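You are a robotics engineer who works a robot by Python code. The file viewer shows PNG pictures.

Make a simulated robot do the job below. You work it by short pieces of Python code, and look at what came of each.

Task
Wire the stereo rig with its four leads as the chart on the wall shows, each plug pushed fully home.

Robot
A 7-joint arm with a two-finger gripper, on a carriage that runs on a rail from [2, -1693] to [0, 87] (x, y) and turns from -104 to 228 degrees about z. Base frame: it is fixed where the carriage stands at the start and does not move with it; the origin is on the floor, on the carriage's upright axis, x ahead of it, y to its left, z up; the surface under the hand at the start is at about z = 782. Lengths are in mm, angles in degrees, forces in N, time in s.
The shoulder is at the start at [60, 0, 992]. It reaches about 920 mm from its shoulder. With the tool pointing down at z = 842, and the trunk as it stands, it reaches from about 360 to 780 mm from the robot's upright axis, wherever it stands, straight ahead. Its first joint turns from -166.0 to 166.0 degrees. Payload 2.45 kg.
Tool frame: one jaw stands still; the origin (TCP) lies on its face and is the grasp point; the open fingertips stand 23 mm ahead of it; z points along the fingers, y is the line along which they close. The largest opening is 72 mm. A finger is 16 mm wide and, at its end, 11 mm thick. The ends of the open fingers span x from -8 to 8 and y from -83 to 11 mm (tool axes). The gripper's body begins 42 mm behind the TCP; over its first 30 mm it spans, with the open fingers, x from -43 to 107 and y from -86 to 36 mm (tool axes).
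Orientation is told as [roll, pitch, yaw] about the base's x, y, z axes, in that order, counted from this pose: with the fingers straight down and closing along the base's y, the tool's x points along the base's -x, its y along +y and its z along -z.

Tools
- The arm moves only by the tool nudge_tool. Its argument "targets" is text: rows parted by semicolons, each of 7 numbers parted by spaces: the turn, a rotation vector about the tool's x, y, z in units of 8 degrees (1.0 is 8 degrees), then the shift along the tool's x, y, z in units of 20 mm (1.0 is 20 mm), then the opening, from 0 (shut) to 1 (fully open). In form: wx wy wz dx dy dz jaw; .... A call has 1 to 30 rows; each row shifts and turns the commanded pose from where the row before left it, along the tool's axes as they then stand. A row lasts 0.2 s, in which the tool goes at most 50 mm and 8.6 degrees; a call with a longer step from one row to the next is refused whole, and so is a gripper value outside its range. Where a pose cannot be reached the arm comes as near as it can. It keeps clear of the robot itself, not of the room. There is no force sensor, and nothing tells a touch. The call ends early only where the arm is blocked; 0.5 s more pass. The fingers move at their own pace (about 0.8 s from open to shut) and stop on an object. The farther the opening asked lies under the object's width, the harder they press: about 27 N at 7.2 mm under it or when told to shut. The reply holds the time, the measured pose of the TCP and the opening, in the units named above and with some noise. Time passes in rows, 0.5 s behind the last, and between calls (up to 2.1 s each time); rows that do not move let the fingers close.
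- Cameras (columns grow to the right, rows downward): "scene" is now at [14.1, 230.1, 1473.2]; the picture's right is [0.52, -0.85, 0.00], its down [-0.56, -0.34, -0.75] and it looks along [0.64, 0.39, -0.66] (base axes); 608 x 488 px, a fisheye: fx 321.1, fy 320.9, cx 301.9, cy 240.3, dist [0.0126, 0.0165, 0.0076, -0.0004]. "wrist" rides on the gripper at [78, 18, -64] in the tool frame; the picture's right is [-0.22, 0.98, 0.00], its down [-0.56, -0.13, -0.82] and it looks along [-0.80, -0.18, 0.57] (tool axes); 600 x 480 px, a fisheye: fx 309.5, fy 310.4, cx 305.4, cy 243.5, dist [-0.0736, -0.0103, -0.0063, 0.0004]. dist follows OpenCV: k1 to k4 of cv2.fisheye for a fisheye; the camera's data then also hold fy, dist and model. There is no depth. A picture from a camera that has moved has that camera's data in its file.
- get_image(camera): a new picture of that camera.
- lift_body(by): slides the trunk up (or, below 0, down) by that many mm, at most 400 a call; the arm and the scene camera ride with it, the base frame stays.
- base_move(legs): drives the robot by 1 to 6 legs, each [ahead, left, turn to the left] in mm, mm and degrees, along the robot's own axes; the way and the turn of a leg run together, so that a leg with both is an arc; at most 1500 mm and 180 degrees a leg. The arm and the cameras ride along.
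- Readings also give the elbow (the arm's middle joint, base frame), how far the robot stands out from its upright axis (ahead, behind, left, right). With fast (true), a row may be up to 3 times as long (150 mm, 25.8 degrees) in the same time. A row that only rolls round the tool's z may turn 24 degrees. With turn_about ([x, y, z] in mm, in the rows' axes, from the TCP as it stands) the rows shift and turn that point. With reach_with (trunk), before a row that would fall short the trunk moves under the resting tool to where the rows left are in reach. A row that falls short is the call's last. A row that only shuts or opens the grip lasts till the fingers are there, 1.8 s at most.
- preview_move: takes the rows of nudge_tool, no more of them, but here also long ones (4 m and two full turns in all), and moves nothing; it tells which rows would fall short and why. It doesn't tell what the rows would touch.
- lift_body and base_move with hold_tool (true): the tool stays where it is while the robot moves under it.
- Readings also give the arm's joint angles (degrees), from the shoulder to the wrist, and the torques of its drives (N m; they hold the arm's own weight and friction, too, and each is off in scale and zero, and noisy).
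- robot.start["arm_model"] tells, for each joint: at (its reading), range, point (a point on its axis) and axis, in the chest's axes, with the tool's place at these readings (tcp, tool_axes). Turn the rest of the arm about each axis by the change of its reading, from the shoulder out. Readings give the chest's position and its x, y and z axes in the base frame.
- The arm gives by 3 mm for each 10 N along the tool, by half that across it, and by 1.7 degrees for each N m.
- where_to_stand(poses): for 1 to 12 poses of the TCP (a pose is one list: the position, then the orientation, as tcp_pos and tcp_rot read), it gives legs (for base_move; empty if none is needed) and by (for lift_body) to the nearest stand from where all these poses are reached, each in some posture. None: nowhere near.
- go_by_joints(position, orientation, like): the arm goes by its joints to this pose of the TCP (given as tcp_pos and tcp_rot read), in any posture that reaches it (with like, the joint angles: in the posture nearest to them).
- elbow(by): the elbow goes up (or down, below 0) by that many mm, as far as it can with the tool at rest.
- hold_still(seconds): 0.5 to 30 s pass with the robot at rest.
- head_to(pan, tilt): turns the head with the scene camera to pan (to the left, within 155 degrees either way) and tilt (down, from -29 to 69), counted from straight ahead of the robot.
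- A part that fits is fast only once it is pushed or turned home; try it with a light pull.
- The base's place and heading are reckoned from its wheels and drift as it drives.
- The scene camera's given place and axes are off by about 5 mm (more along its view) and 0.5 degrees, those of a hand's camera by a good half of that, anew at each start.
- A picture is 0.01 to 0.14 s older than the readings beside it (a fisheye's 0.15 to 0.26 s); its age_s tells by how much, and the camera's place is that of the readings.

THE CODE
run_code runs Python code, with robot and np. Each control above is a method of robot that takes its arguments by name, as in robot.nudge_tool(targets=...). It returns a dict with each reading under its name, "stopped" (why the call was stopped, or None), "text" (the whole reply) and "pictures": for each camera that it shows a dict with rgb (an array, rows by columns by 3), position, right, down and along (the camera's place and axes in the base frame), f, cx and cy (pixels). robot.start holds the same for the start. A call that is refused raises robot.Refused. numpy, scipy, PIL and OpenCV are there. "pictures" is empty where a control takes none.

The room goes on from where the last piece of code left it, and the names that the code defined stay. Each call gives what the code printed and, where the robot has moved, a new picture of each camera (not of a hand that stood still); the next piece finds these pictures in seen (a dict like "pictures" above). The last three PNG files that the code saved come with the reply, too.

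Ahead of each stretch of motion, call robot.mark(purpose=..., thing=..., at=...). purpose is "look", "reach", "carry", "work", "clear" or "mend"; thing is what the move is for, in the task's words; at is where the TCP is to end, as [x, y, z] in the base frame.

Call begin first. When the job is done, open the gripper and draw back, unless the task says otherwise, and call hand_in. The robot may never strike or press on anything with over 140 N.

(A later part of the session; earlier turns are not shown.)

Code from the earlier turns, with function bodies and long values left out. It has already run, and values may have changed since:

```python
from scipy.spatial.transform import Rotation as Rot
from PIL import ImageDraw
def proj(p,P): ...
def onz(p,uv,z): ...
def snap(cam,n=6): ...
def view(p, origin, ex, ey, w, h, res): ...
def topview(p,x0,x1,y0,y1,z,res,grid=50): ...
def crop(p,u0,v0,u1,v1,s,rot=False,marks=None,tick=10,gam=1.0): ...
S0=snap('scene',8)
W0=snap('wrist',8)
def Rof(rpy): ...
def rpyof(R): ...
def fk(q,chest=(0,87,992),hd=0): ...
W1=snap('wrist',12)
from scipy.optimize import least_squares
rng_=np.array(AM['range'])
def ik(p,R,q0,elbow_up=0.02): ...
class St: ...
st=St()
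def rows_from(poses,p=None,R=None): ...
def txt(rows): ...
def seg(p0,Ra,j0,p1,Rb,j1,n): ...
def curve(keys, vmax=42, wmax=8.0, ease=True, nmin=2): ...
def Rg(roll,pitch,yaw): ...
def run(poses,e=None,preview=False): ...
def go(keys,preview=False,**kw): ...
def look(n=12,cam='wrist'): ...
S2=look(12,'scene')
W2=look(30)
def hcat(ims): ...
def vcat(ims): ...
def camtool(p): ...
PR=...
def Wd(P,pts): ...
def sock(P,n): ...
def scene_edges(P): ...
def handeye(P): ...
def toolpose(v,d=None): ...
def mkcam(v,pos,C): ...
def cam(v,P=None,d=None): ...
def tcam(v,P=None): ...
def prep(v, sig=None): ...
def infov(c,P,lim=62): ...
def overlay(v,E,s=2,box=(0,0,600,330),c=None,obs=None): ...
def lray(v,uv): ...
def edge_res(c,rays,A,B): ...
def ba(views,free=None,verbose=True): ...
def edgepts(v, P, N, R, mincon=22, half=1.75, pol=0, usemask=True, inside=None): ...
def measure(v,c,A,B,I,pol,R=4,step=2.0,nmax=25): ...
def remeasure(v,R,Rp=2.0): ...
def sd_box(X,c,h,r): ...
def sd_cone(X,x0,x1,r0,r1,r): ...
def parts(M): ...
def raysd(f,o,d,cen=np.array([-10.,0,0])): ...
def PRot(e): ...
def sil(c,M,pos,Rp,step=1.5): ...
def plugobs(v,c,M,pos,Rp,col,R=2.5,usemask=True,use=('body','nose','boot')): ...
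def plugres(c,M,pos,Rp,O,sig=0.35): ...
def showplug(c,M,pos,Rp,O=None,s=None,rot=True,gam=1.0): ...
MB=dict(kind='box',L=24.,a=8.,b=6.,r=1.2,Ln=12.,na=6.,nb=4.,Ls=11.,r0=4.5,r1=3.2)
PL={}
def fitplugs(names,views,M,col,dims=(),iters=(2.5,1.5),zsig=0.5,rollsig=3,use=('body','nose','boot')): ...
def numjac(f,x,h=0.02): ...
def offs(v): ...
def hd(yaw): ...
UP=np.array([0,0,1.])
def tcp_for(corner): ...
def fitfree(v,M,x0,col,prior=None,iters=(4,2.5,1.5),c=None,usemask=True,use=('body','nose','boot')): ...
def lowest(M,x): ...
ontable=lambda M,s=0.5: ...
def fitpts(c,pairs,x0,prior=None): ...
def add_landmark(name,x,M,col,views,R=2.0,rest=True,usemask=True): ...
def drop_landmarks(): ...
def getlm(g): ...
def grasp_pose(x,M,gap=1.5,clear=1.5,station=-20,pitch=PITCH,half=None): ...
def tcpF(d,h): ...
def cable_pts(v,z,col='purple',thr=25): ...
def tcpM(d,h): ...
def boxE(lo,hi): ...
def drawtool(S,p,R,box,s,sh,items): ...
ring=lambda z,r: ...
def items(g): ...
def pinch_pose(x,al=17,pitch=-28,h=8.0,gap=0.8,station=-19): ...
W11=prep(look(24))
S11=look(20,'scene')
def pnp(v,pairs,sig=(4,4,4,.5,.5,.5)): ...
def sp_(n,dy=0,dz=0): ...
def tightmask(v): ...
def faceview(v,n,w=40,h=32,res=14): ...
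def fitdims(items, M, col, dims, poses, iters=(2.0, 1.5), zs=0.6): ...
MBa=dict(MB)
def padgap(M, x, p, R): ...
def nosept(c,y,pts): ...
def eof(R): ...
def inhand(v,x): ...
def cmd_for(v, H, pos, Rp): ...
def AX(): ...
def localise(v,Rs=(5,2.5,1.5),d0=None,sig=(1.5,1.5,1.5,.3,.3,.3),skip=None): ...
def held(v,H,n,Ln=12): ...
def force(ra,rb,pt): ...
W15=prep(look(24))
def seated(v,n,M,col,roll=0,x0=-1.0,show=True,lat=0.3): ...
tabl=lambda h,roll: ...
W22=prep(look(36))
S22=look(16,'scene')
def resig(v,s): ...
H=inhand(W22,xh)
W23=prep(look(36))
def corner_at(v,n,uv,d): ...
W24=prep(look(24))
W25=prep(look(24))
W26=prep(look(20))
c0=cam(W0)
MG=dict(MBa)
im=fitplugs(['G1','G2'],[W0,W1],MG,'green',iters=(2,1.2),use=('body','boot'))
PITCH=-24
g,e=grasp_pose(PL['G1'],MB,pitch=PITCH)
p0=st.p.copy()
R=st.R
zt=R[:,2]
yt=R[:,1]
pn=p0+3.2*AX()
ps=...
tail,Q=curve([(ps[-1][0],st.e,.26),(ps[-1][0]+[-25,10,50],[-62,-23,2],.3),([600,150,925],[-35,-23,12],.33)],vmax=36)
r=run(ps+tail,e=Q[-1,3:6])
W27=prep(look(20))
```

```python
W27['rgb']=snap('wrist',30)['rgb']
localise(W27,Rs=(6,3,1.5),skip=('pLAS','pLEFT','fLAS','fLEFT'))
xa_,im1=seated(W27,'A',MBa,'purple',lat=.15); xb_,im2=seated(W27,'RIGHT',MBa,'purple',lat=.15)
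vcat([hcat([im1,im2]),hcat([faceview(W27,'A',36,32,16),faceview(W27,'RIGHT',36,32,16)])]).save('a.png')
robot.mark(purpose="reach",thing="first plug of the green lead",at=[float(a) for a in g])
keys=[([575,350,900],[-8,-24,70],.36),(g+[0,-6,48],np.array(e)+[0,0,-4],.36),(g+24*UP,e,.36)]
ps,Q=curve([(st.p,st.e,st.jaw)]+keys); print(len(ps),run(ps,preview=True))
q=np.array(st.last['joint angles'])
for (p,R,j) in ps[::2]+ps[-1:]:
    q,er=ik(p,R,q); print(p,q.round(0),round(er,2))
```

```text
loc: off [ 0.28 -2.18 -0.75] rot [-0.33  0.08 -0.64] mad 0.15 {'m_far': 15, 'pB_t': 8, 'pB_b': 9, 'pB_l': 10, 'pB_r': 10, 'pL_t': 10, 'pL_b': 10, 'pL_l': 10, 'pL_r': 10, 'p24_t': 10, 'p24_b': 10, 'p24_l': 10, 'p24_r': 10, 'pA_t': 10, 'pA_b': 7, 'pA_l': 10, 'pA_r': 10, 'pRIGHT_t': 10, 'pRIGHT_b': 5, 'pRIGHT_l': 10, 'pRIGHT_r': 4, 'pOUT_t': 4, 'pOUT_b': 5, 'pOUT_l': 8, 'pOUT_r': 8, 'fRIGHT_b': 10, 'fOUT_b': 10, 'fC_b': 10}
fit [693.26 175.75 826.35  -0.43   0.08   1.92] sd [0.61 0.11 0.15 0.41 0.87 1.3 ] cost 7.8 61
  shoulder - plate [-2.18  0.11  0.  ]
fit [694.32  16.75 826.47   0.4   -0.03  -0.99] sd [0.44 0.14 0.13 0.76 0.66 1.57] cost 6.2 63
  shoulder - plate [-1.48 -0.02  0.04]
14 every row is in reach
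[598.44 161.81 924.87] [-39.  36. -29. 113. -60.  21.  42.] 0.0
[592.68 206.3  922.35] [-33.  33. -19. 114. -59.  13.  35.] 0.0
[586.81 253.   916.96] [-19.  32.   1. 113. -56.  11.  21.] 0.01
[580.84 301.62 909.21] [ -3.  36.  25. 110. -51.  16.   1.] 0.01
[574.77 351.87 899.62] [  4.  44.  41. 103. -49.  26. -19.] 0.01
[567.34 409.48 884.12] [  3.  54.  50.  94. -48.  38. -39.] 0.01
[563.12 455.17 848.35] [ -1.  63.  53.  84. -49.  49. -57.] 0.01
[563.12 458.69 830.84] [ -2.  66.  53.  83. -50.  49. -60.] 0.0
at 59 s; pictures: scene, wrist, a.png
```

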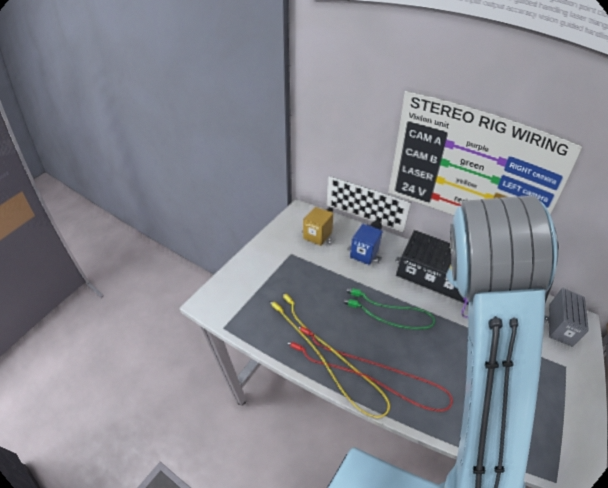

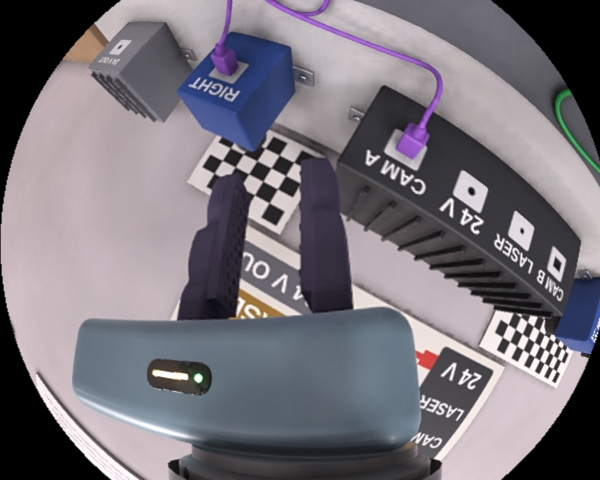

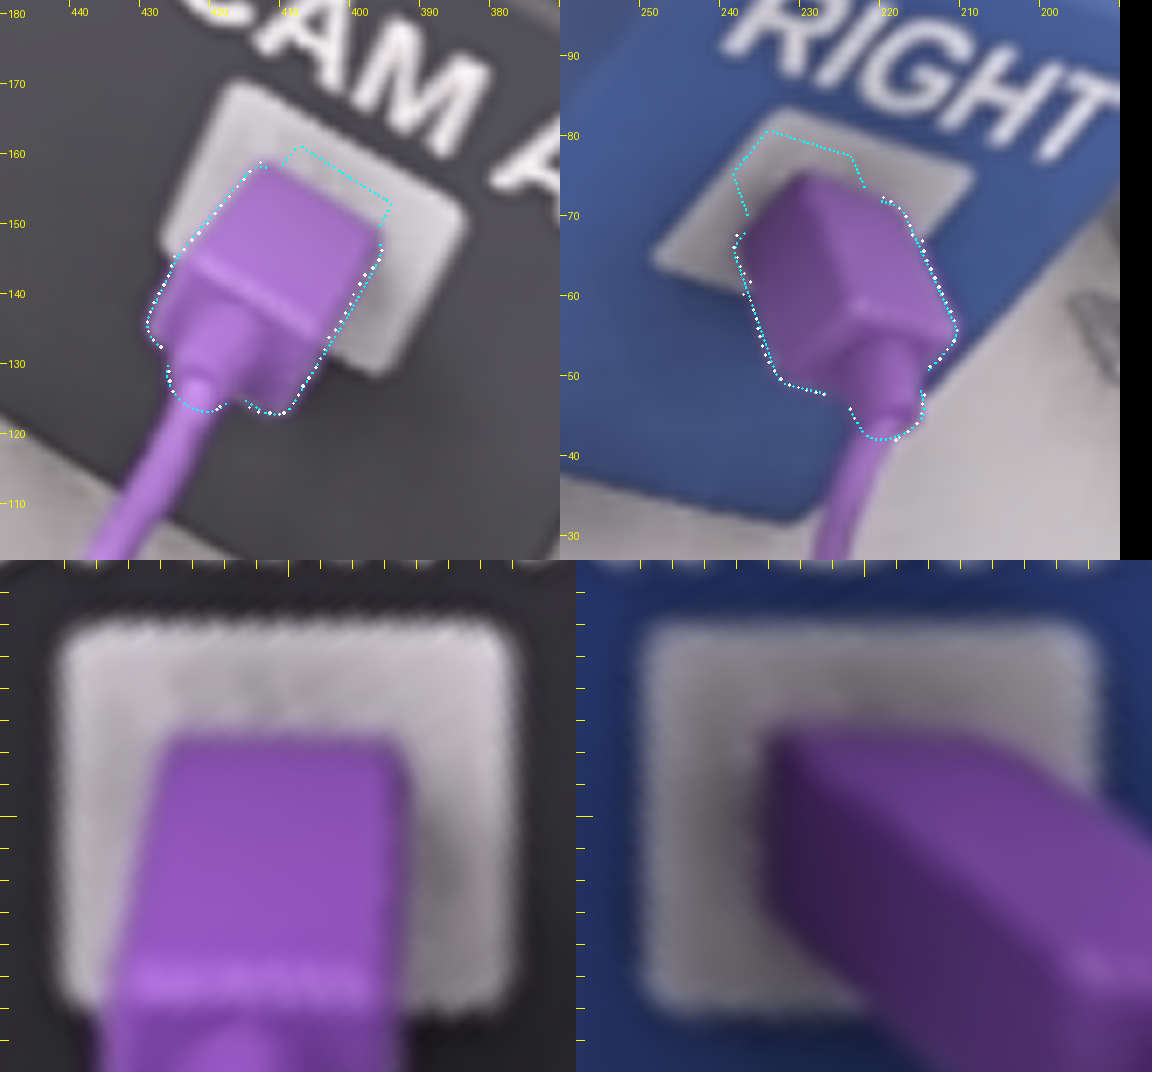

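```python
r=run(ps+[ps[-1]],e=e)
W28=prep(look(24)); 
localise(W28,Rs=(6,3,1.5),sig=(1,1,1,.25,.25,.25),skip=('pA','pRIGHT','pOUT','fRIGHT','fOUT','p24'))
overlay(W28,scene_edges(PR),box=(0,0,600,330),s=2,obs=W28['obs']).save('a.png')
x,O=fitfree(W28,MG,PL['G1'],'green',tabl(6.4,0),iters=(6,3,1.5))
x2,O2=fitfree(W28,MG,PL['G2'],'green',tabl(6.4,0),iters=(6,3,1.5))
hcat([showplug(cam(W28),MG,x[:3],PRot(x[3:]),O,s=5),showplug(cam(W28),MG,x2[:3],PRot(x2[3:]),O2,s=5)]).save('b.png')
```

```text
t 62.0 stopped None tcp [562.7, 460.4, 830.3] [0.0, -23.7, 102.2] grip 25.4
  cmd [563.12 458.69 830.84] err [-0.42  1.71 -0.54] rot err [-0.29 -0.06  0.13]
  q [-1.8, 66.6, 54.4, 82.5, -52.0, 50.0, -58.9] tau [-0.23, -21.86, 5.52, -2.96, 0.21, -0.42, -0.2] elbow [440.3, 127.3, 1135.0] chest [-0.6, 83.3, 992.0]
loc: off [ 2.22 -1.86 -2.67] rot [ 0.18  0.26 -0.11] mad 0.12 {'m_near': 25, 'm_far': 17, 'm_l': 24, 'pLEFT_t': 10, 'pLEFT_b': 10, 'pLEFT_l': 10, 'pLEFT_r': 10, 'fLEFT_b': 10}
fit [568.41 482.55 786.82  99.88   0.76  -1.93] sd [0.1  0.64 0.35 0.33 0.4  1.06] cost 47.0 114
fit [528.36 472.49 787.45 106.58   1.24  -0.81] sd [0.28 0.68 0.38 0.37 0.43 1.  ] cost 21.3 91
at 62 s; pictures: scene, wrist, a.png, b.png
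```

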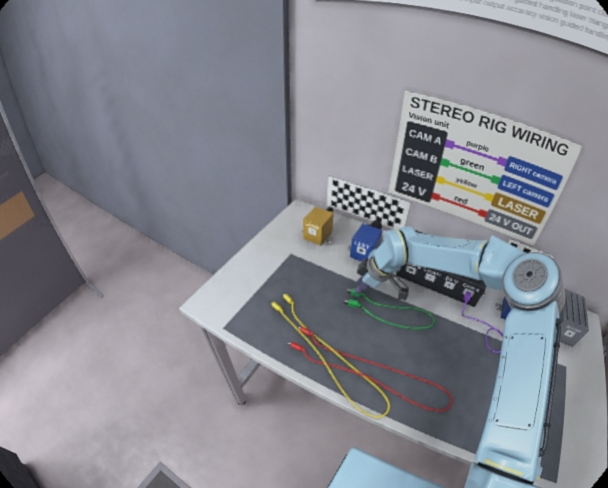

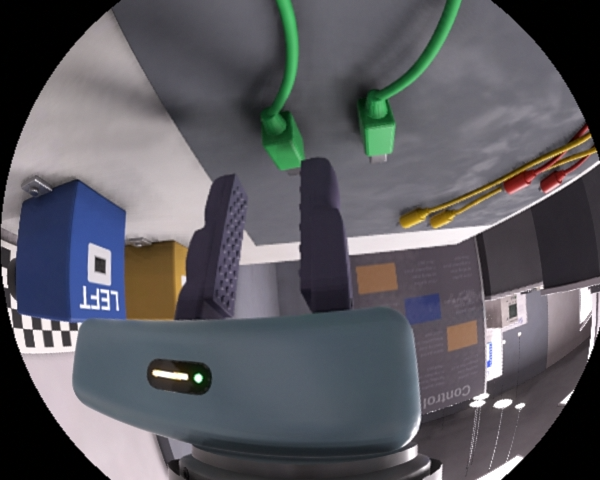

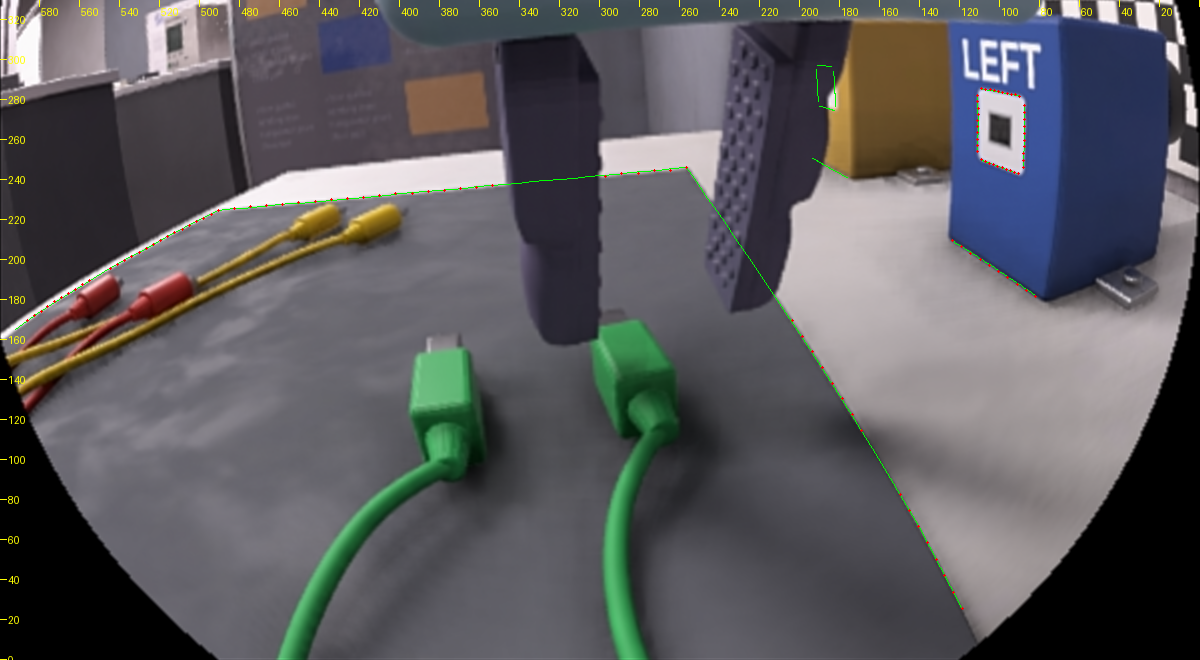

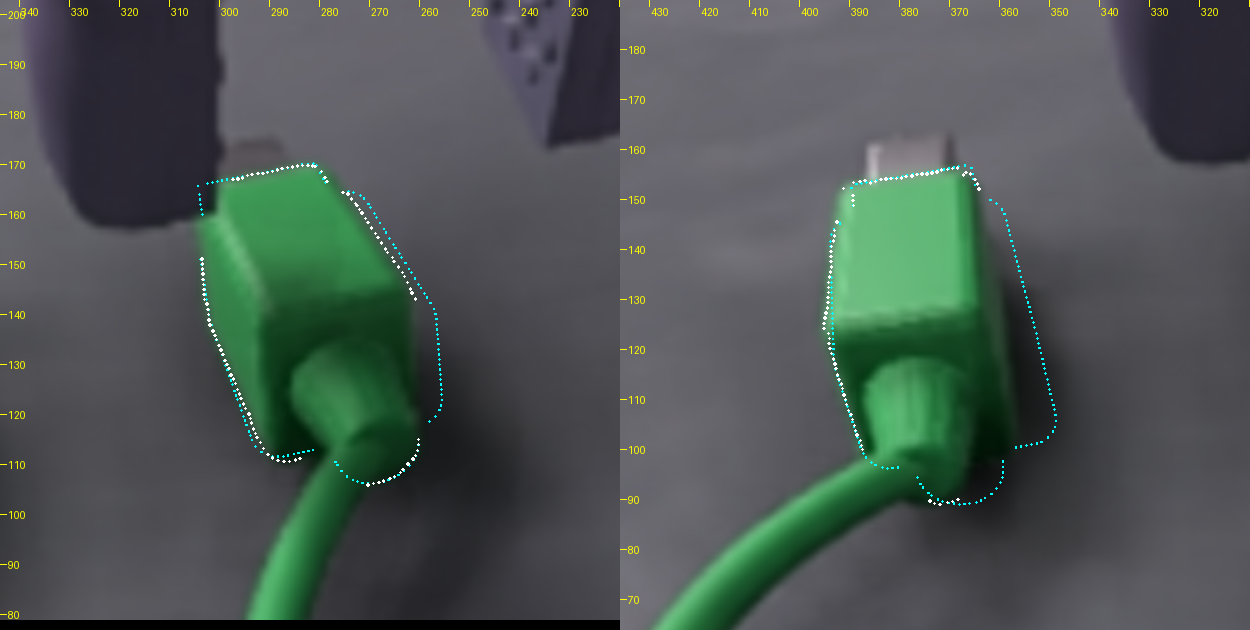

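```python
for n in ('G1','G2'):
    x0=PL[n].copy(); x0[2]=PR['zm']+8.4; x0[5]=90
    x,O=fitfree(W28,MG,x0,'green',tabl(8.4,90),iters=(6,3,1.5)); PL[n]=x; globals()['im'+n]=showplug(cam(W28),MG,x[:3],PRot(x[3:]),O,s=5)
hcat([imG1,imG2]).save('b.png')
S28=look(30,'scene')
def items(g):
    it=[((255,0,0),[A,B]) for A,B in boxE([-22,-73,-72],[20,28,-42]).values()]
    it+=[((0,255,0),[A,B]) for A,B in boxE([-8,0,-42],[8,11,23]).values()]
    it+=[((255,255,0),ring(z,r)) for z,r in ((-85,35),)]+[((255,255,255),[[0,0,23],[0,0,-181.6]])]
    it+=[((255,0,255),[A,B]) for A,B in boxE([-43,-73,-72],[-22,28,-42]).values()]
    return it
ims=[]
for S,v,box in ((S28,W28,(345,215,425,305)),(S11,W11,(400,265,480,355)),(S22,W22,(455,280,535,370))):
    p,R=toolpose(v); ims.append(vcat([crop(S,*box,6.5),drawtool(S,p,R,box,6.5,np.array([-4.3,-2.5]),items(12))]))
hcat(ims).save('a.png')
```

```text
fit [566.77 479.97 789.55 102.38  -0.47  90.21] sd [0.09 0.58 0.29 0.3  0.54 0.66] cost 12.6 122
fit [528.35 471.48 789.33 103.24   0.77  88.54] sd [0.17 0.53 0.29 0.28 0.48 0.51] cost 30.1 149
at 62 s; pictures: b.png, a.png
```

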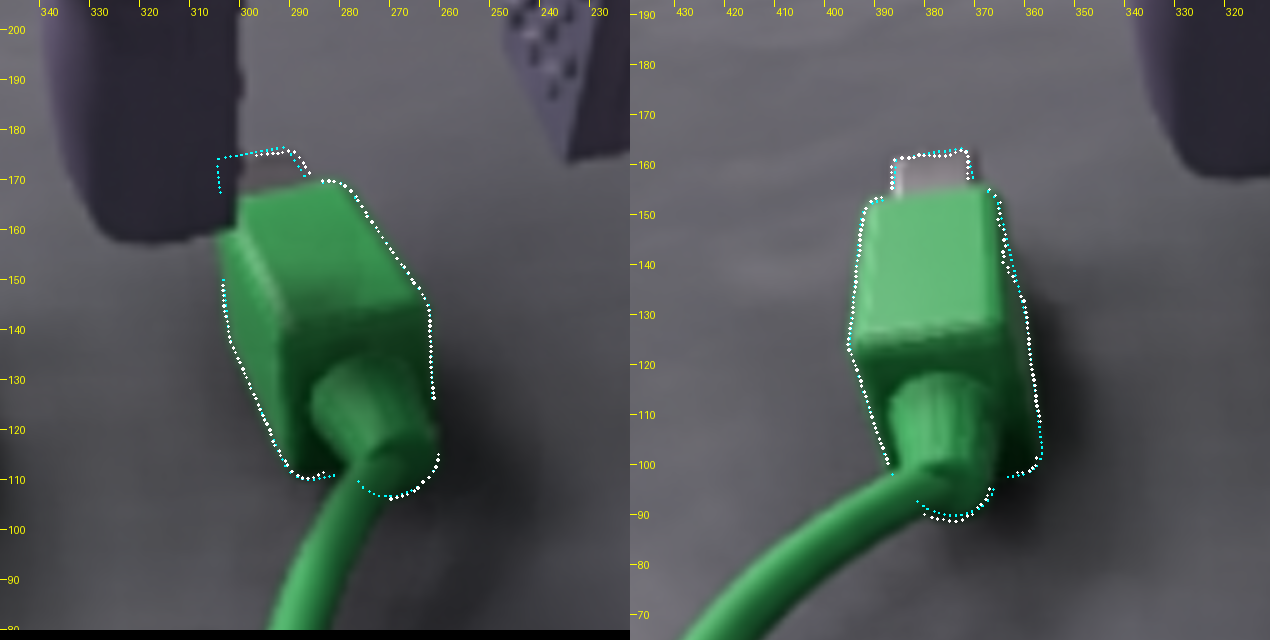

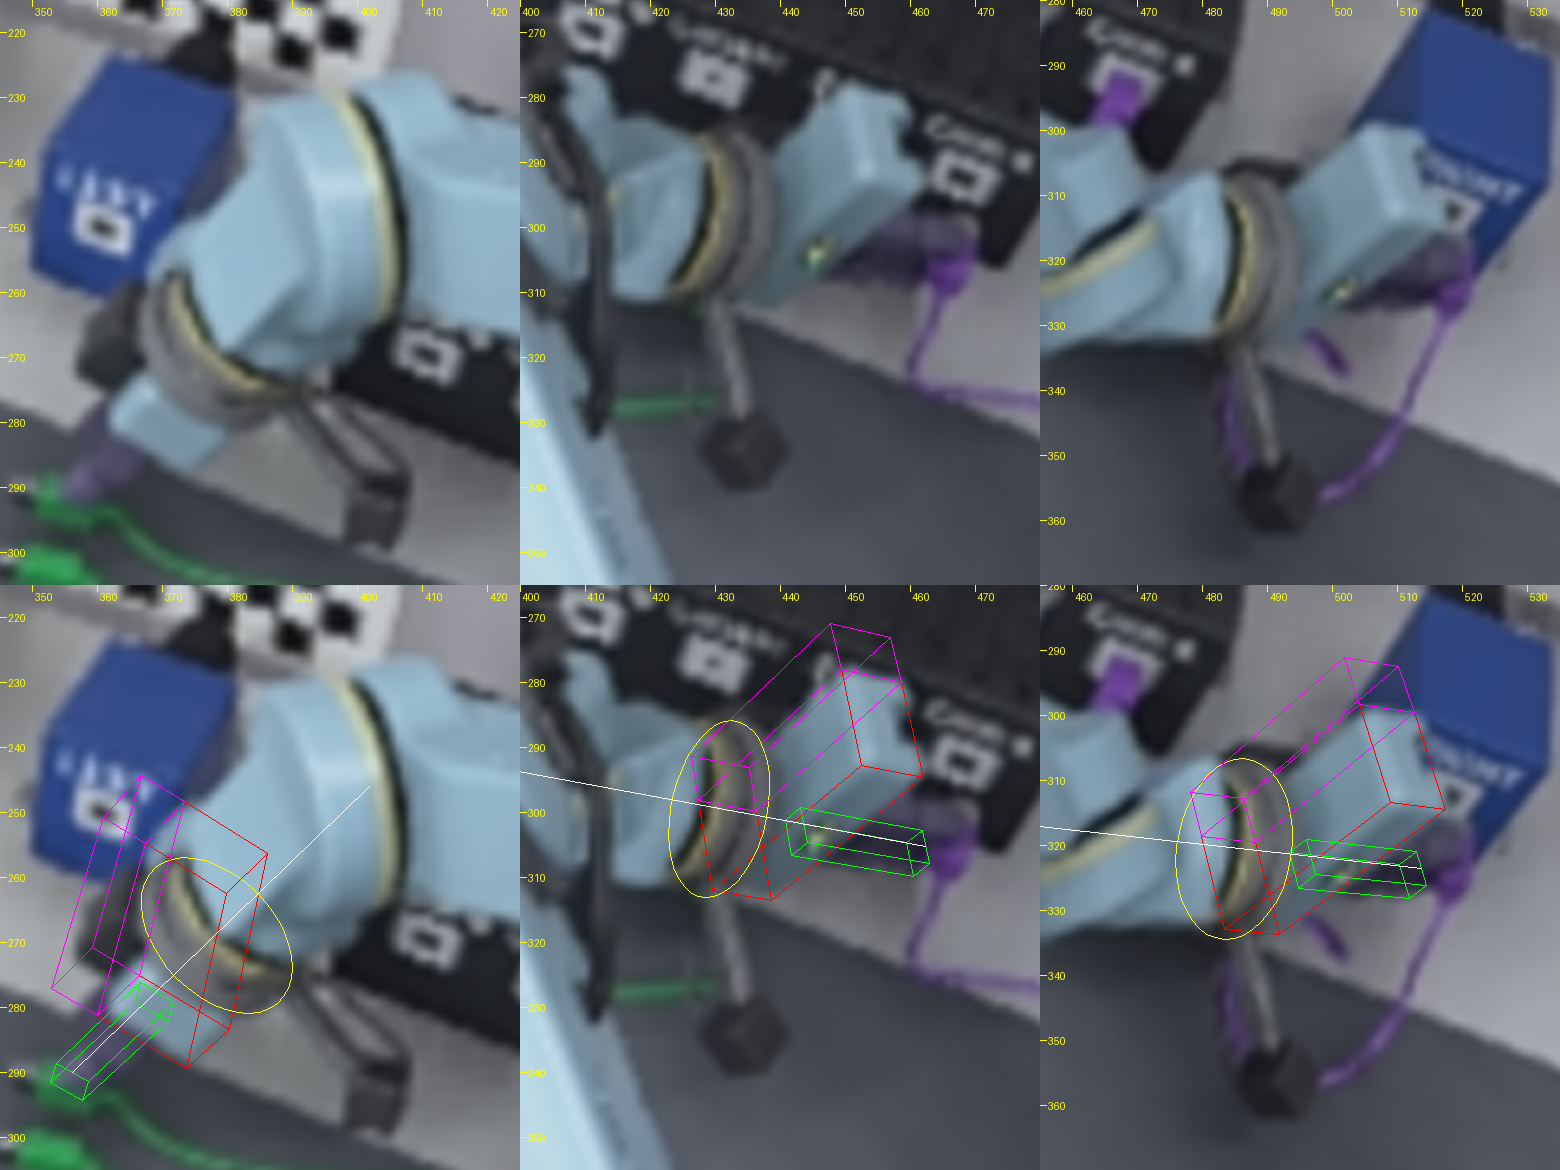

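```python
CH=np.array([-0.3,83.6,992.2])
FL=np.diag([-1.,-1,1])
def Rf(roll,pitch,yaw,spin=180): return Rg(roll,pitch,yaw)@Rot.from_euler('z',spin,degrees=True).as_matrix()
def pinch_flip(x,al=17,pitch=-55,h=8.2,gap=0.6,station=-13):
    F,Lf=hd(x[3]); Rr=-Lf; a=np.radians(al); yt=np.cos(a)*Rr+np.sin(a)*UP; zt=np.sin(a)*Rr-np.cos(a)*UP
    Y=(6*Rr+8*UP)@yt-0.27+gap; Z=(-6*Rr+(8-h)*UP)@zt
    corner=np.array(x[:3])+station*F+Y*yt+Z*zt; R=Rf(-al,pitch,x[3])
    assert np.allclose(R[:,1],yt,atol=1e-6)
    return corner-R@np.array([-8,0,23.]),R
g2,R2=pinch_flip(PL['G2']); pin=R2.T@(PL['G2'][:3]-g2); RL=Rf(80,-55,0); gL=sp_('LEFT')-RL@pin; gB=sp_('B')-RL@pin; print(g2,pin,gL,gB)
rs=np.random.RandomState(0)
def ikall(p,R,n=40):
    out=[]
    for i in range(n):
        q0=np.r_[rs.uniform(-50,10),60,rs.uniform(-40,40),90,rs.uniform(-160,160),rs.choice([-50,50]),rs.uniform(-170,170)]
        def f(q):
            pp,RR,pts,_=fk(q,CH); return np.r_[pp-p,300*Rot.from_matrix(RR@R.T).as_rotvec(),0.3*q[2]]
        s=least_squares(f,q0,bounds=(rng_[:,0],rng_[:,1]),max_nfev=60)
        if np.linalg.norm(s.fun[:6])<1 and not any(np.abs(s.x-o).max()<3 for o in out): out.append(s.x)
    for q in out:
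        _,_,pts,axs=fk(q,CH); print('  ',q.round(0),'wrist',pts[5].round(0),'a6',axs[5].round(2))
for nm,p,R in (('pick',g2,R2),('LEFT',gL,RL),('B',gB,RL)): print(nm); ikall(p,R,16)
```

```text
[536.35 445.36 812.17] [-1.82 -8.41 34.55] [667.86 492.08 821.29] [667.85 332.5  821.77]
pick
   [-24.  55.   0. 100.  78.  60.  -7.] wrist [541. 294. 912.] a6 [ 0.83  0.55 -0.1 ]
   [ -24.   55.    0.  100.  -70.  -60. -155.] wrist [541. 294. 912.] a6 [-0.61  0.06 -0.79]
LEFT
   [-34.  66.  -0.  90.  19. -71. -78.] wrist [519. 390. 839.] a6 [-0.08  0.93 -0.35]
   [-34.  66.  -0.  90. 159.  71.  62.] wrist [519. 389. 839.] a6 [ 0.85 -0.41 -0.33]
B
   [-18.  62.   0. 106.   7. -86. -69.] wrist [519. 230. 840.] a6 [-0.06  0.88 -0.47]
   [-18.  62.   0. 106. 137.  86.  60.] wrist [519. 230. 840.] a6 [ 0.84 -0.4  -0.37]
at 62 s; pictures: none, as the robot has not moved
```

```python
def circ(c,a,r):
    u=np.cross(a,[.3,.2,1]); u/=np.linalg.norm(u); w=np.cross(a,u); t=np.linspace(0,2*np.pi,50); return c+r*(np.outer(np.cos(t),u)+np.outer(np.sin(t),w))
def drawwrist(S,q,chest,box,s,sh):
    p,R,pts,axs=fk(np.array(q),chest); im=crop(S,*box,s); d=ImageDraw.Draw(im); w=pts[5]; a=axs[5]
    for col,pl in (((255,0,0),circ(w+14*a,a,43)),((255,0,255),circ(w+36*a,a,41)),((0,255,0),circ(w-16*a,a,43)),((255,255,255),np.array([p+23*R[:,2],w,w+50*a])),((255,255,0),circ(p-103*R[:,2],R[:,2],33))):
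        uv=proj(S,pl)+sh; d.line([tuple(k) for k in (uv-np.array(box[:2]))*s],fill=col)
    return im
sh=np.array([-4.0,-1.5])
vcat([hcat([drawwrist(S0,robot.start['joint angles'],[-.3,-1.5,991.8],(300,70,410,200),5,sh),drawwrist(S2,W2['rd']['joint angles'],CH,(430,210,520,315),6,sh)]),
 hcat([drawwrist(S28,W28['rd']['joint angles'],CH,(355,215,430,295),7.3,sh),drawwrist(S22,W22['rd']['joint angles'],CH,(425,285,505,350),7.3,sh)])]).save('a.png')
def swivel(p,R,q0,j3s):
    for j3 in j3s:
        def f(q):
            pp,RR,pts,_=fk(q,CH); return np.r_[pp-p,300*Rot.from_matrix(RR@R.T).as_rotvec(),3*(q[2]-j3)]
        s=least_squares(f,q0,bounds=(rng_[:,0]-30,rng_[:,1]+30)); q=s.x; _,_,pts,axs=fk(q,CH)
        print('  ',q.round(0),'err',np.linalg.norm(s.fun[:6]).round(1),'elbow',pts[3].round(0),'a5',axs[4].round(2),'a6',axs[5].round(2))
swivel(gL,RL,np.array([-34,66,0,90,159,71,62.]),(-30,0,20,40,60,80)); swivel(gB,RL,np.array([-18,62,0,106,137,86,60.]),(-30,0,30,60))
```

```text
[-53.  71. -30.  90. 165.  70.  89.] err 0.0 elbow [ 313.  387. 1093.] a5 [ 0.57 -0.08 -0.82] a6 [ 0.91 -0.42  0.06]
   [-34.  66.   0.  90. 159.  71.  62.] err 0.0 elbow [ 382.  298. 1121.] a5 [ 0.33  0.22 -0.92] a6 [ 0.85 -0.41 -0.33]
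   [-21.  68.  20.  90. 156.  70.  46.] err 0.0 elbow [ 420.  234. 1109.] a5 [ 0.2   0.44 -0.87] a6 [ 0.76 -0.32 -0.56]
   [ -9.  75.  40.  90. 153.  68.  28.] err 0.0 elbow [ 451.  168. 1070.] a5 [ 0.1   0.67 -0.74] a6 [ 0.64 -0.17 -0.75]
   [  1.  86.  60.  90. 151.  64.   7.] err 0.0 elbow [467. 110. 999.] a5 [ 0.04  0.87 -0.5 ] a6 [ 0.47  0.05 -0.88]
   [  7. 102.  80.  90. 151.  59. -16.] err 0.0 elbow [457.  75. 902.] a5 [ 0.08  0.98 -0.17] a6 [ 0.27  0.33 -0.9 ]
   [-40.  67. -30. 106. 142.  94.  82.] err 0.0 elbow [ 370.  316. 1117.] a5 [ 0.36 -0.33 -0.87] a6 [ 0.9  -0.43 -0.04]
   [-18.  62.   0. 106. 137.  86.  60.] err 0.0 elbow [ 418.  198. 1149.] a5 [ 0.2   0.06 -0.98] a6 [ 0.84 -0.4  -0.37]
   [  4.  67.  30. 106. 136.  75.  39.] err 0.0 elbow [ 448.   74. 1117.] a5 [ 0.1   0.47 -0.87] a6 [ 0.72 -0.27 -0.64]
   [ 23.  86.  60. 106. 142.  60.  10.] err 0.0 elbow [ 447.  -43. 1005.] a5 [ 0.11  0.86 -0.5 ] a6 [ 0.49  0.01 -0.87]
at 62 s; pictures: a.png
```

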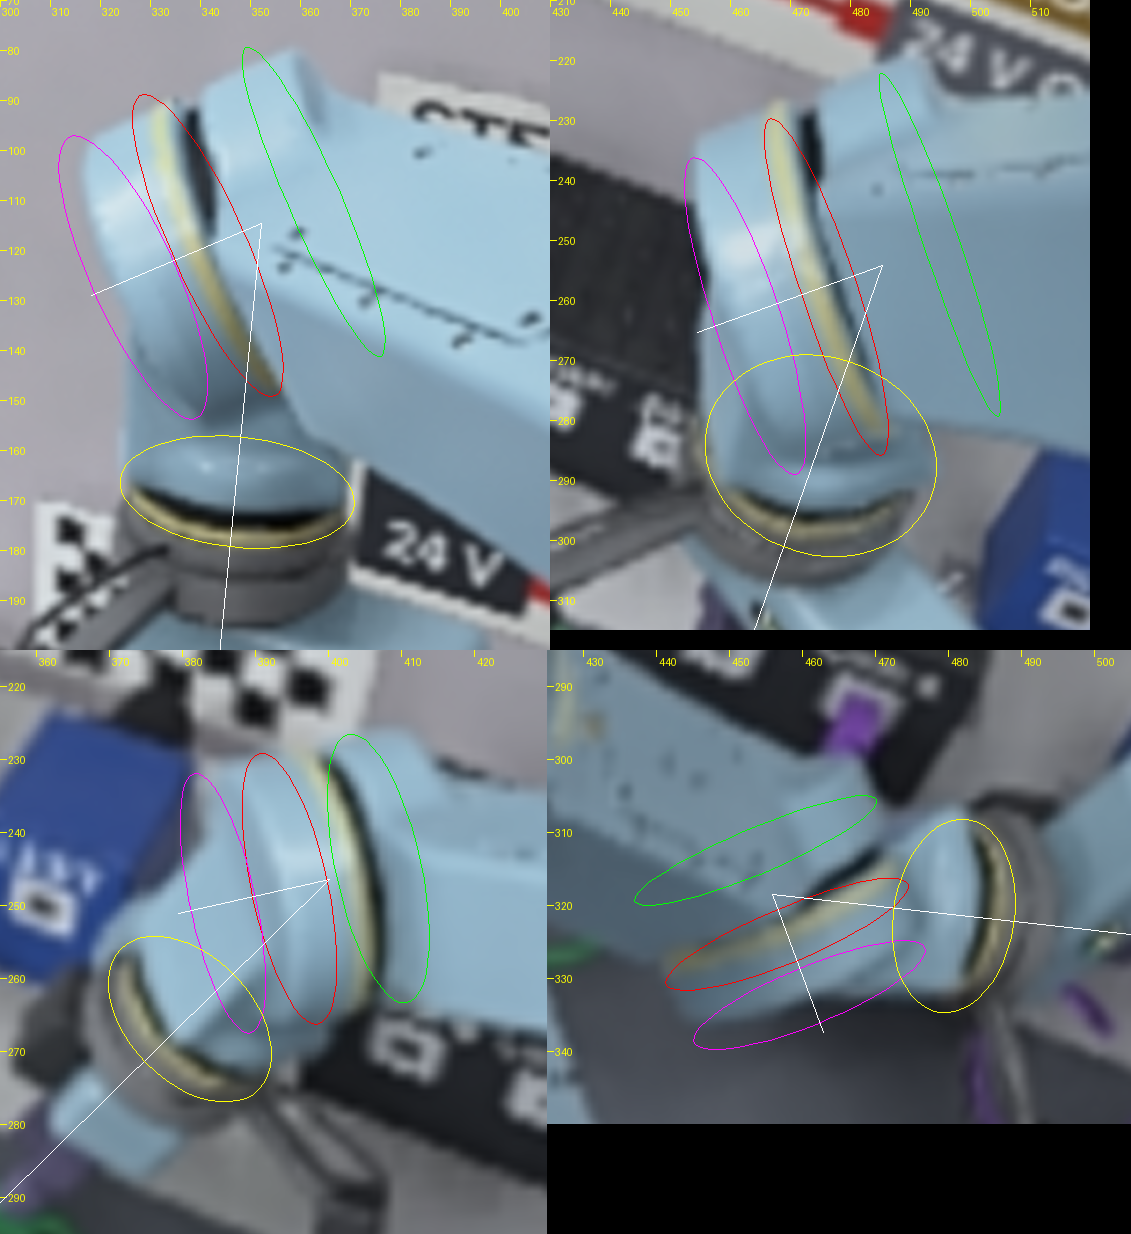

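```python
g2,R2=pinch_flip(PL['G2'],h=7.4,pitch=-54)
def simpath(ps,q=None,every=2):
    q=np.array(st.last['joint angles']) if q is None else q
    for i,(p,R,j) in enumerate(ps):
        q,er=ik(p,R,q)
        if i%every==0 or i==len(ps)-1: print(i,p.round(0),q.round(0),round(er,2))
    return q
def curve2(keys,vmax=42,wmax=8.0,ease=True):
    # keys: (pos,[roll,pitch,yaw,spin],jaw), start included
    from scipy.interpolate import PchipInterpolator
    K=np.array([np.r_[k[0],k[1],k[2]] for k in keys],float); Rk=lambda q: Rf(*q[3:7])
    ang=lambda A,B: np.degrees(np.linalg.norm(Rot.from_matrix(A.T@B).as_rotvec()))
    L=[0]
    for a,b in zip(K[:-1],K[1:]): L.append(L[-1]+max(np.linalg.norm(b[:3]-a[:3])/vmax,np.linalg.norm(b[3:7]-a[3:7])/wmax,1e-3))
    f=PchipInterpolator(L,K,axis=0); s=np.linspace(0,L[-1],300); Q=f(s); Rs=[Rk(q) for q in Q]
    ds=np.maximum(np.linalg.norm(np.diff(Q[:,:3],axis=0),axis=1)/vmax,np.array([ang(a,b) for a,b in zip(Rs[:-1],Rs[1:])])/wmax)+1e-9
    c=np.r_[0,np.cumsum(ds)]; n=max(2,int(np.ceil(c[-1]+(1.0 if ease else 0)))); w=np.ones(n)
    if ease and n>=3: w[0]=.55; w[-1]=.45
    Q=f(np.interp(np.cumsum(w)/w.sum()*c[-1],c,s))
    return [(q[:3],Rk(q),float(np.clip(q[7],0,1))) for q in Q]
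for sgn in (1,-1):
    ps=curve2([(st.p,np.r_[st.e,0],st.jaw),([548,450,865],[-4,-32,102.5,sgn*90],.32),(g2+30*UP,[-17,-54,PL['G2'][3],sgn*180],.28)],wmax=8.3)
    print(sgn,len(ps),run(ps,preview=True)); q=simpath(ps,every=4)
    tail=curve2([(g2+20*UP,[-17,-54,103,180],0),([575,470,870],[30,-54,55,180],0),(gL+[-30,0,10],[78,-54,0,180],0),(gL,[80,-54,0,180],0)])
    simpath(tail,q,every=5)
    print(run([ps[6],ps[12],ps[18],ps[-1]]+tail[::2],preview=True))
```

```text
1 22 every row is in reach
0 [562. 458. 834.] [ -2.  66.  54.  83. -51.  50. -55.] 0.0
4 [556. 454. 852.] [ -2.  61.  50.  86. -41.  45. -26.] 0.0
8 [551. 451. 863.] [ -2.  58.  46.  89. -28.  38.   0.] 0.0
12 [546. 449. 865.] [ -1.  56.  44.  93. -13.  31.  23.] 0.0
16 [541. 447. 859.] [ 3. 58. 46. 98.  4. 22. 40.] 0.0
20 [536. 446. 845.] [ 10.  66.  54. 101.  19.  14.  52.] 0.0
21 [536. 446. 843.] [ 11.  68.  55. 101.  21.  14.  53.] 0.0
0 [538. 447. 838.] [ 10.  68.  55. 101.  23.  12.  55.] 0.0
5 [559. 462. 865.] [  7.  63.  53. 100.  45.   8.  79.] 0.0
10 [583. 475. 869.] [ 15.  84.  77. 102.  52. -23. 105.] 0.0
15 [602. 487. 854.] [ 12. 112.  98. 104.  29. -60. 142.] 0.0
19 [668. 492. 821.] [  7. 118. 100.  90.   3. -53. 167.] 0.0
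every row is in reach
-1 25 would fall short: row 18, 19, 20, 21, 22, 23, 24 (row 18: joint 7 at its end (1 is at the shoulder); short by 2.0 mm and 7.0 degrees; another posture of the arm reaches the last pose; with reach_with the robot looks for a place from which the rows are in reach)
0 [562. 458. 834.] [ -1.  67.  55.  83. -53.  50. -63.] 0.0
4 [557. 455. 852.] [  3.  67.  62.  86. -59.  52. -91.] 0.0
8 [551. 452. 863.] [   6.   70.   68.   89.  -65.   51. -119.] 0.0
12 [547. 449. 865.] [  10.   73.   73.   92.  -70.   48. -147.] 0.0
16 [543. 448. 862.] [  15.   83.   84.   96.  -86.   52. -172.] 0.08
20 [539. 446. 854.] [  14.   71.   66.  107.  -90.   16. -172.] 38.49
24 [536. 446. 843.] [   4.   60.   42.  101. -111.  -24. -149.] 0.0
0 [538. 447. 838.] [   3.   61.   42.  101. -110.  -22. -148.] 0.0
5 [559. 462. 865.] [   1.   57.   41.  100.  -98.  -18. -119.] 0.0
10 [583. 475. 869.] [  -3.   57.   37.  102.  -43.  -27. -129.] 0.0
15 [602. 487. 854.] [  -9.   62.   35.  104.    5.  -57. -126.] 0.0
19 [668. 492. 821.] [  -8.   75.   40.   90.    9.  -67. -115.] 0.0
would fall short: row 3, 4, 5, 6, 7, 12, 13, 14 (row 3: joint 7 at its end (1 is at the shoulder); short by 2.0 mm and 13.0 degrees; another posture of the arm reaches the last pose; with reach_with the robot looks for a place from which the rows are in reach)
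at 62 s; pictures: scene, wrist
```

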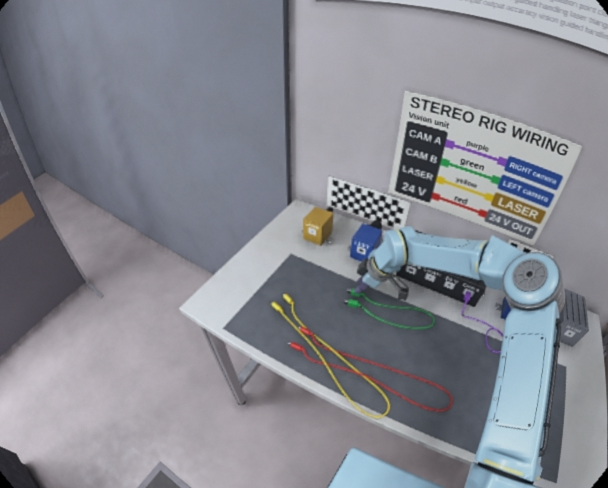

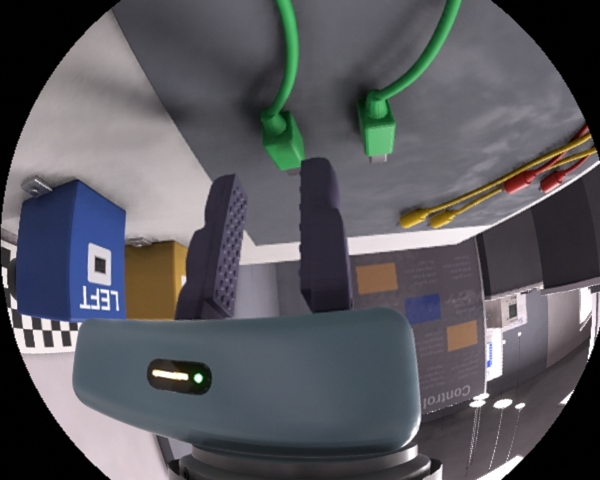

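```python
def withj3(p,R,q0,j3):
    f=lambda q: (lambda k: np.r_[k[0]-p,300*Rot.from_matrix(k[1]@R.T).as_rotvec(),3*(q[2]-j3)])(fk(q,CH))
    return least_squares(f,q0).x
def simpath(ps,q=None,every=2):
    q=np.array(st.last['joint angles']) if q is None else q
    for i,(p,R,j) in enumerate(ps):
        q,er=ik(p,R,q)
        if i%every==0 or i==len(ps)-1: k=fk(q,CH); print(i,p.round(0),q.round(0),round(er,2),'elbow',k[2][3].round(0),'a6z',k[3][5][2].round(2))
    return q
ps=curve2([(st.p,np.r_[st.e,0],st.jaw),([548,450,865],[-4,-32,102.5,90],.32),(g2+30*UP,[-17,-54,PL['G2'][3],180],.28)],wmax=8.3)
for j3 in (15,0):
    q=withj3(st.p,st.R,np.array(st.last['joint angles']),j3); print('start',q.round(0),fk(q,CH)[2][3])
    q=simpath(ps,q,every=7)
    tail=curve2([(g2+20*UP,[-17,-54,103,180],0),([575,470,870],[30,-54,55,180],0),(gL+[-30,0,10],[78,-54,0,180],0),(gL,[80,-54,0,180],0)])
    q=simpath(tail,q,every=4)
```

```text
start [-21.  54.  15.  83.   6.  44. -97.] [ 382.79  221.41 1199.21]
0 [562. 458. 834.] [-22.  54.  14.  83.   8.  44. -94.] 0.0 elbow [ 380.  223. 1202.] a6z -0.11
7 [552. 452. 861.] [-27.  49.   3.  88.  28.  46. -54.] 0.0 elbow [ 352.  236. 1232.] a6z -0.05
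14 [543. 448. 863.] [-28.  47.  -1.  95.  53.  47. -20.] 0.0 elbow [ 346.  236. 1239.] a6z 0.01
21 [536. 446. 843.] [-22.  51.   2. 101.  76.  56.  -2.] 0.0 elbow [ 375.  214. 1215.] a6z -0.05
0 [538. 447. 838.] [-23.  52.   2. 101.  78.  55.   2.] 0.0 elbow [ 375.  218. 1212.] a6z -0.06
4 [554. 459. 861.] [-27.  49.  -2. 100.  83.  53.  34.] 0.0 elbow [ 358.  233. 1227.] a6z 0.0
8 [574. 470. 870.] [-28.  50.  -2. 100.  96.  52.  55.] 0.0 elbow [ 357.  237. 1225.] a6z -0.0
12 [590. 480. 865.] [-30.  52.  -2. 104. 125.  55.  58.] 0.0 elbow [ 355.  256. 1214.] a6z -0.15
16 [610. 489. 848.] [-35.  57.  -1. 103. 154.  67.  56.] 0.0 elbow [ 355.  292. 1181.] a6z -0.33
19 [668. 492. 821.] [-32.  66.   2.  90. 157.  71.  62.] 0.0 elbow [ 386.  291. 1121.] a6z -0.35
start [ -30.   53.   -0.   83.   23.   49. -111.] [ 360.62  259.32 1203.86]
0 [562. 458. 834.] [ -31.   53.   -1.   83.   24.   49. -107.] 0.0 elbow [ 358.  261. 1206.] a6z -0.13
7 [552. 452. 861.] [-37.  49. -13.  88.  41.  54. -65.] 0.0 elbow [ 329.  277. 1229.] a6z -0.09
14 [543. 448. 863.] [-39.  49. -18.  95.  61.  58. -29.] 0.0 elbow [ 322.  282. 1233.] a6z -0.04
21 [536. 446. 843.] [-34.  52. -14. 101.  78.  70.  -5.] 0.0 elbow [ 351.  267. 1210.] a6z -0.09
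0 [538. 447. 838.] [-35.  53. -15. 101.  80.  69.  -1.] 0.0 elbow [ 351.  272. 1207.] a6z -0.09
4 [554. 459. 861.] [-38.  51. -19. 100.  84.  66.  33.] 0.0 elbow [ 333.  284. 1219.] a6z -0.02
8 [574. 470. 870.] [-39.  51. -19. 100.  96.  64.  57.] 0.0 elbow [ 331.  289. 1217.] a6z 0.02
12 [590. 480. 865.] [-41.  53. -17. 104. 122.  64.  66.] 0.0 elbow [ 327.  304. 1207.] a6z -0.04
16 [610. 489. 848.] [-45.  58. -14. 103. 154.  69.  68.] 0.0 elbow [ 324.  335. 1175.] a6z -0.17
19 [668. 492. 821.] [-41.  67. -11.  90. 160.  71.  73.] 0.0 elbow [ 359.  331. 1117.] a6z -0.19
at 62 s; pictures: none, as the robot has not moved
```

```python
robot.mark(purpose="reach",thing="first plug of the green lead, for the LEFT camera",at=[float(a) for a in g2])
r=robot.elbow(by=63); st.last=r; print(r['joint angles'],r['elbow'],r['tcp_pos'],r['chest position'])
print(run(ps,preview=True))
r=run(ps+[ps[-1]]); st.e4=np.array([-17,-54,PL['G2'][3],180])
W29=prep(look(24))
localise(W29,Rs=(8,4,1.5),sig=(2,2,2,.3,.3,.3),skip=('pA','pRIGHT','pOUT','fRIGHT','fOUT','p24'))
overlay(W29,scene_edges(PR),box=(0,0,600,480),s=2,obs=W29['obs']).save('a.png')
showplug(cam(W29),MG,PL['G2'][:3],PRot(PL['G2'][3:]),s=5).save('b.png')
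```

```text
[-16.6, 55.8, 23.9, 82.6, -5.9, 42.7, -87.7] [397.4, 201.5, 1191.8] [562.8, 460.3, 830.2] [-0.7, 84.8, 992.4]
every row is in reach
t 68.4 stopped None tcp [536.8, 446.7, 843.8] [27.4, 50.9, -55.1] grip 20.5
  cmd [535.98 445.63 843.14] err [0.82 1.07 0.66] rot err [ 0.15  0.17 -0.19]
  q [-12.5, 52.6, 16.4, 101.3, 72.8, 45.3, 1.8] tau [-0.79, -20.11, 2.49, -3.47, 0.4, 0.89, -0.09] elbow [397.2, 170.4, 1209.1] chest [-0.6, 84.7, 992.6]
loc: off [ 0.48 -2.9  -0.08] rot [-0.41 -0.07  0.19] mad 0.15 {'m_far': 15, 'pLEFT_t': 10, 'pLEFT_b': 10, 'pLEFT_l': 9, 'pLEFT_r': 9, 'pB_t': 10, 'pB_b': 10, 'pB_l': 9, 'pB_r': 9, 'pL_t': 7, 'pL_b': 10, 'pL_l': 8, 'pL_r': 7, 'fLAS_b': 10, 'fLEFT_b': 10, 'fC_b': 6}
at 68 s; pictures: scene, wrist, a.png, b.png
```

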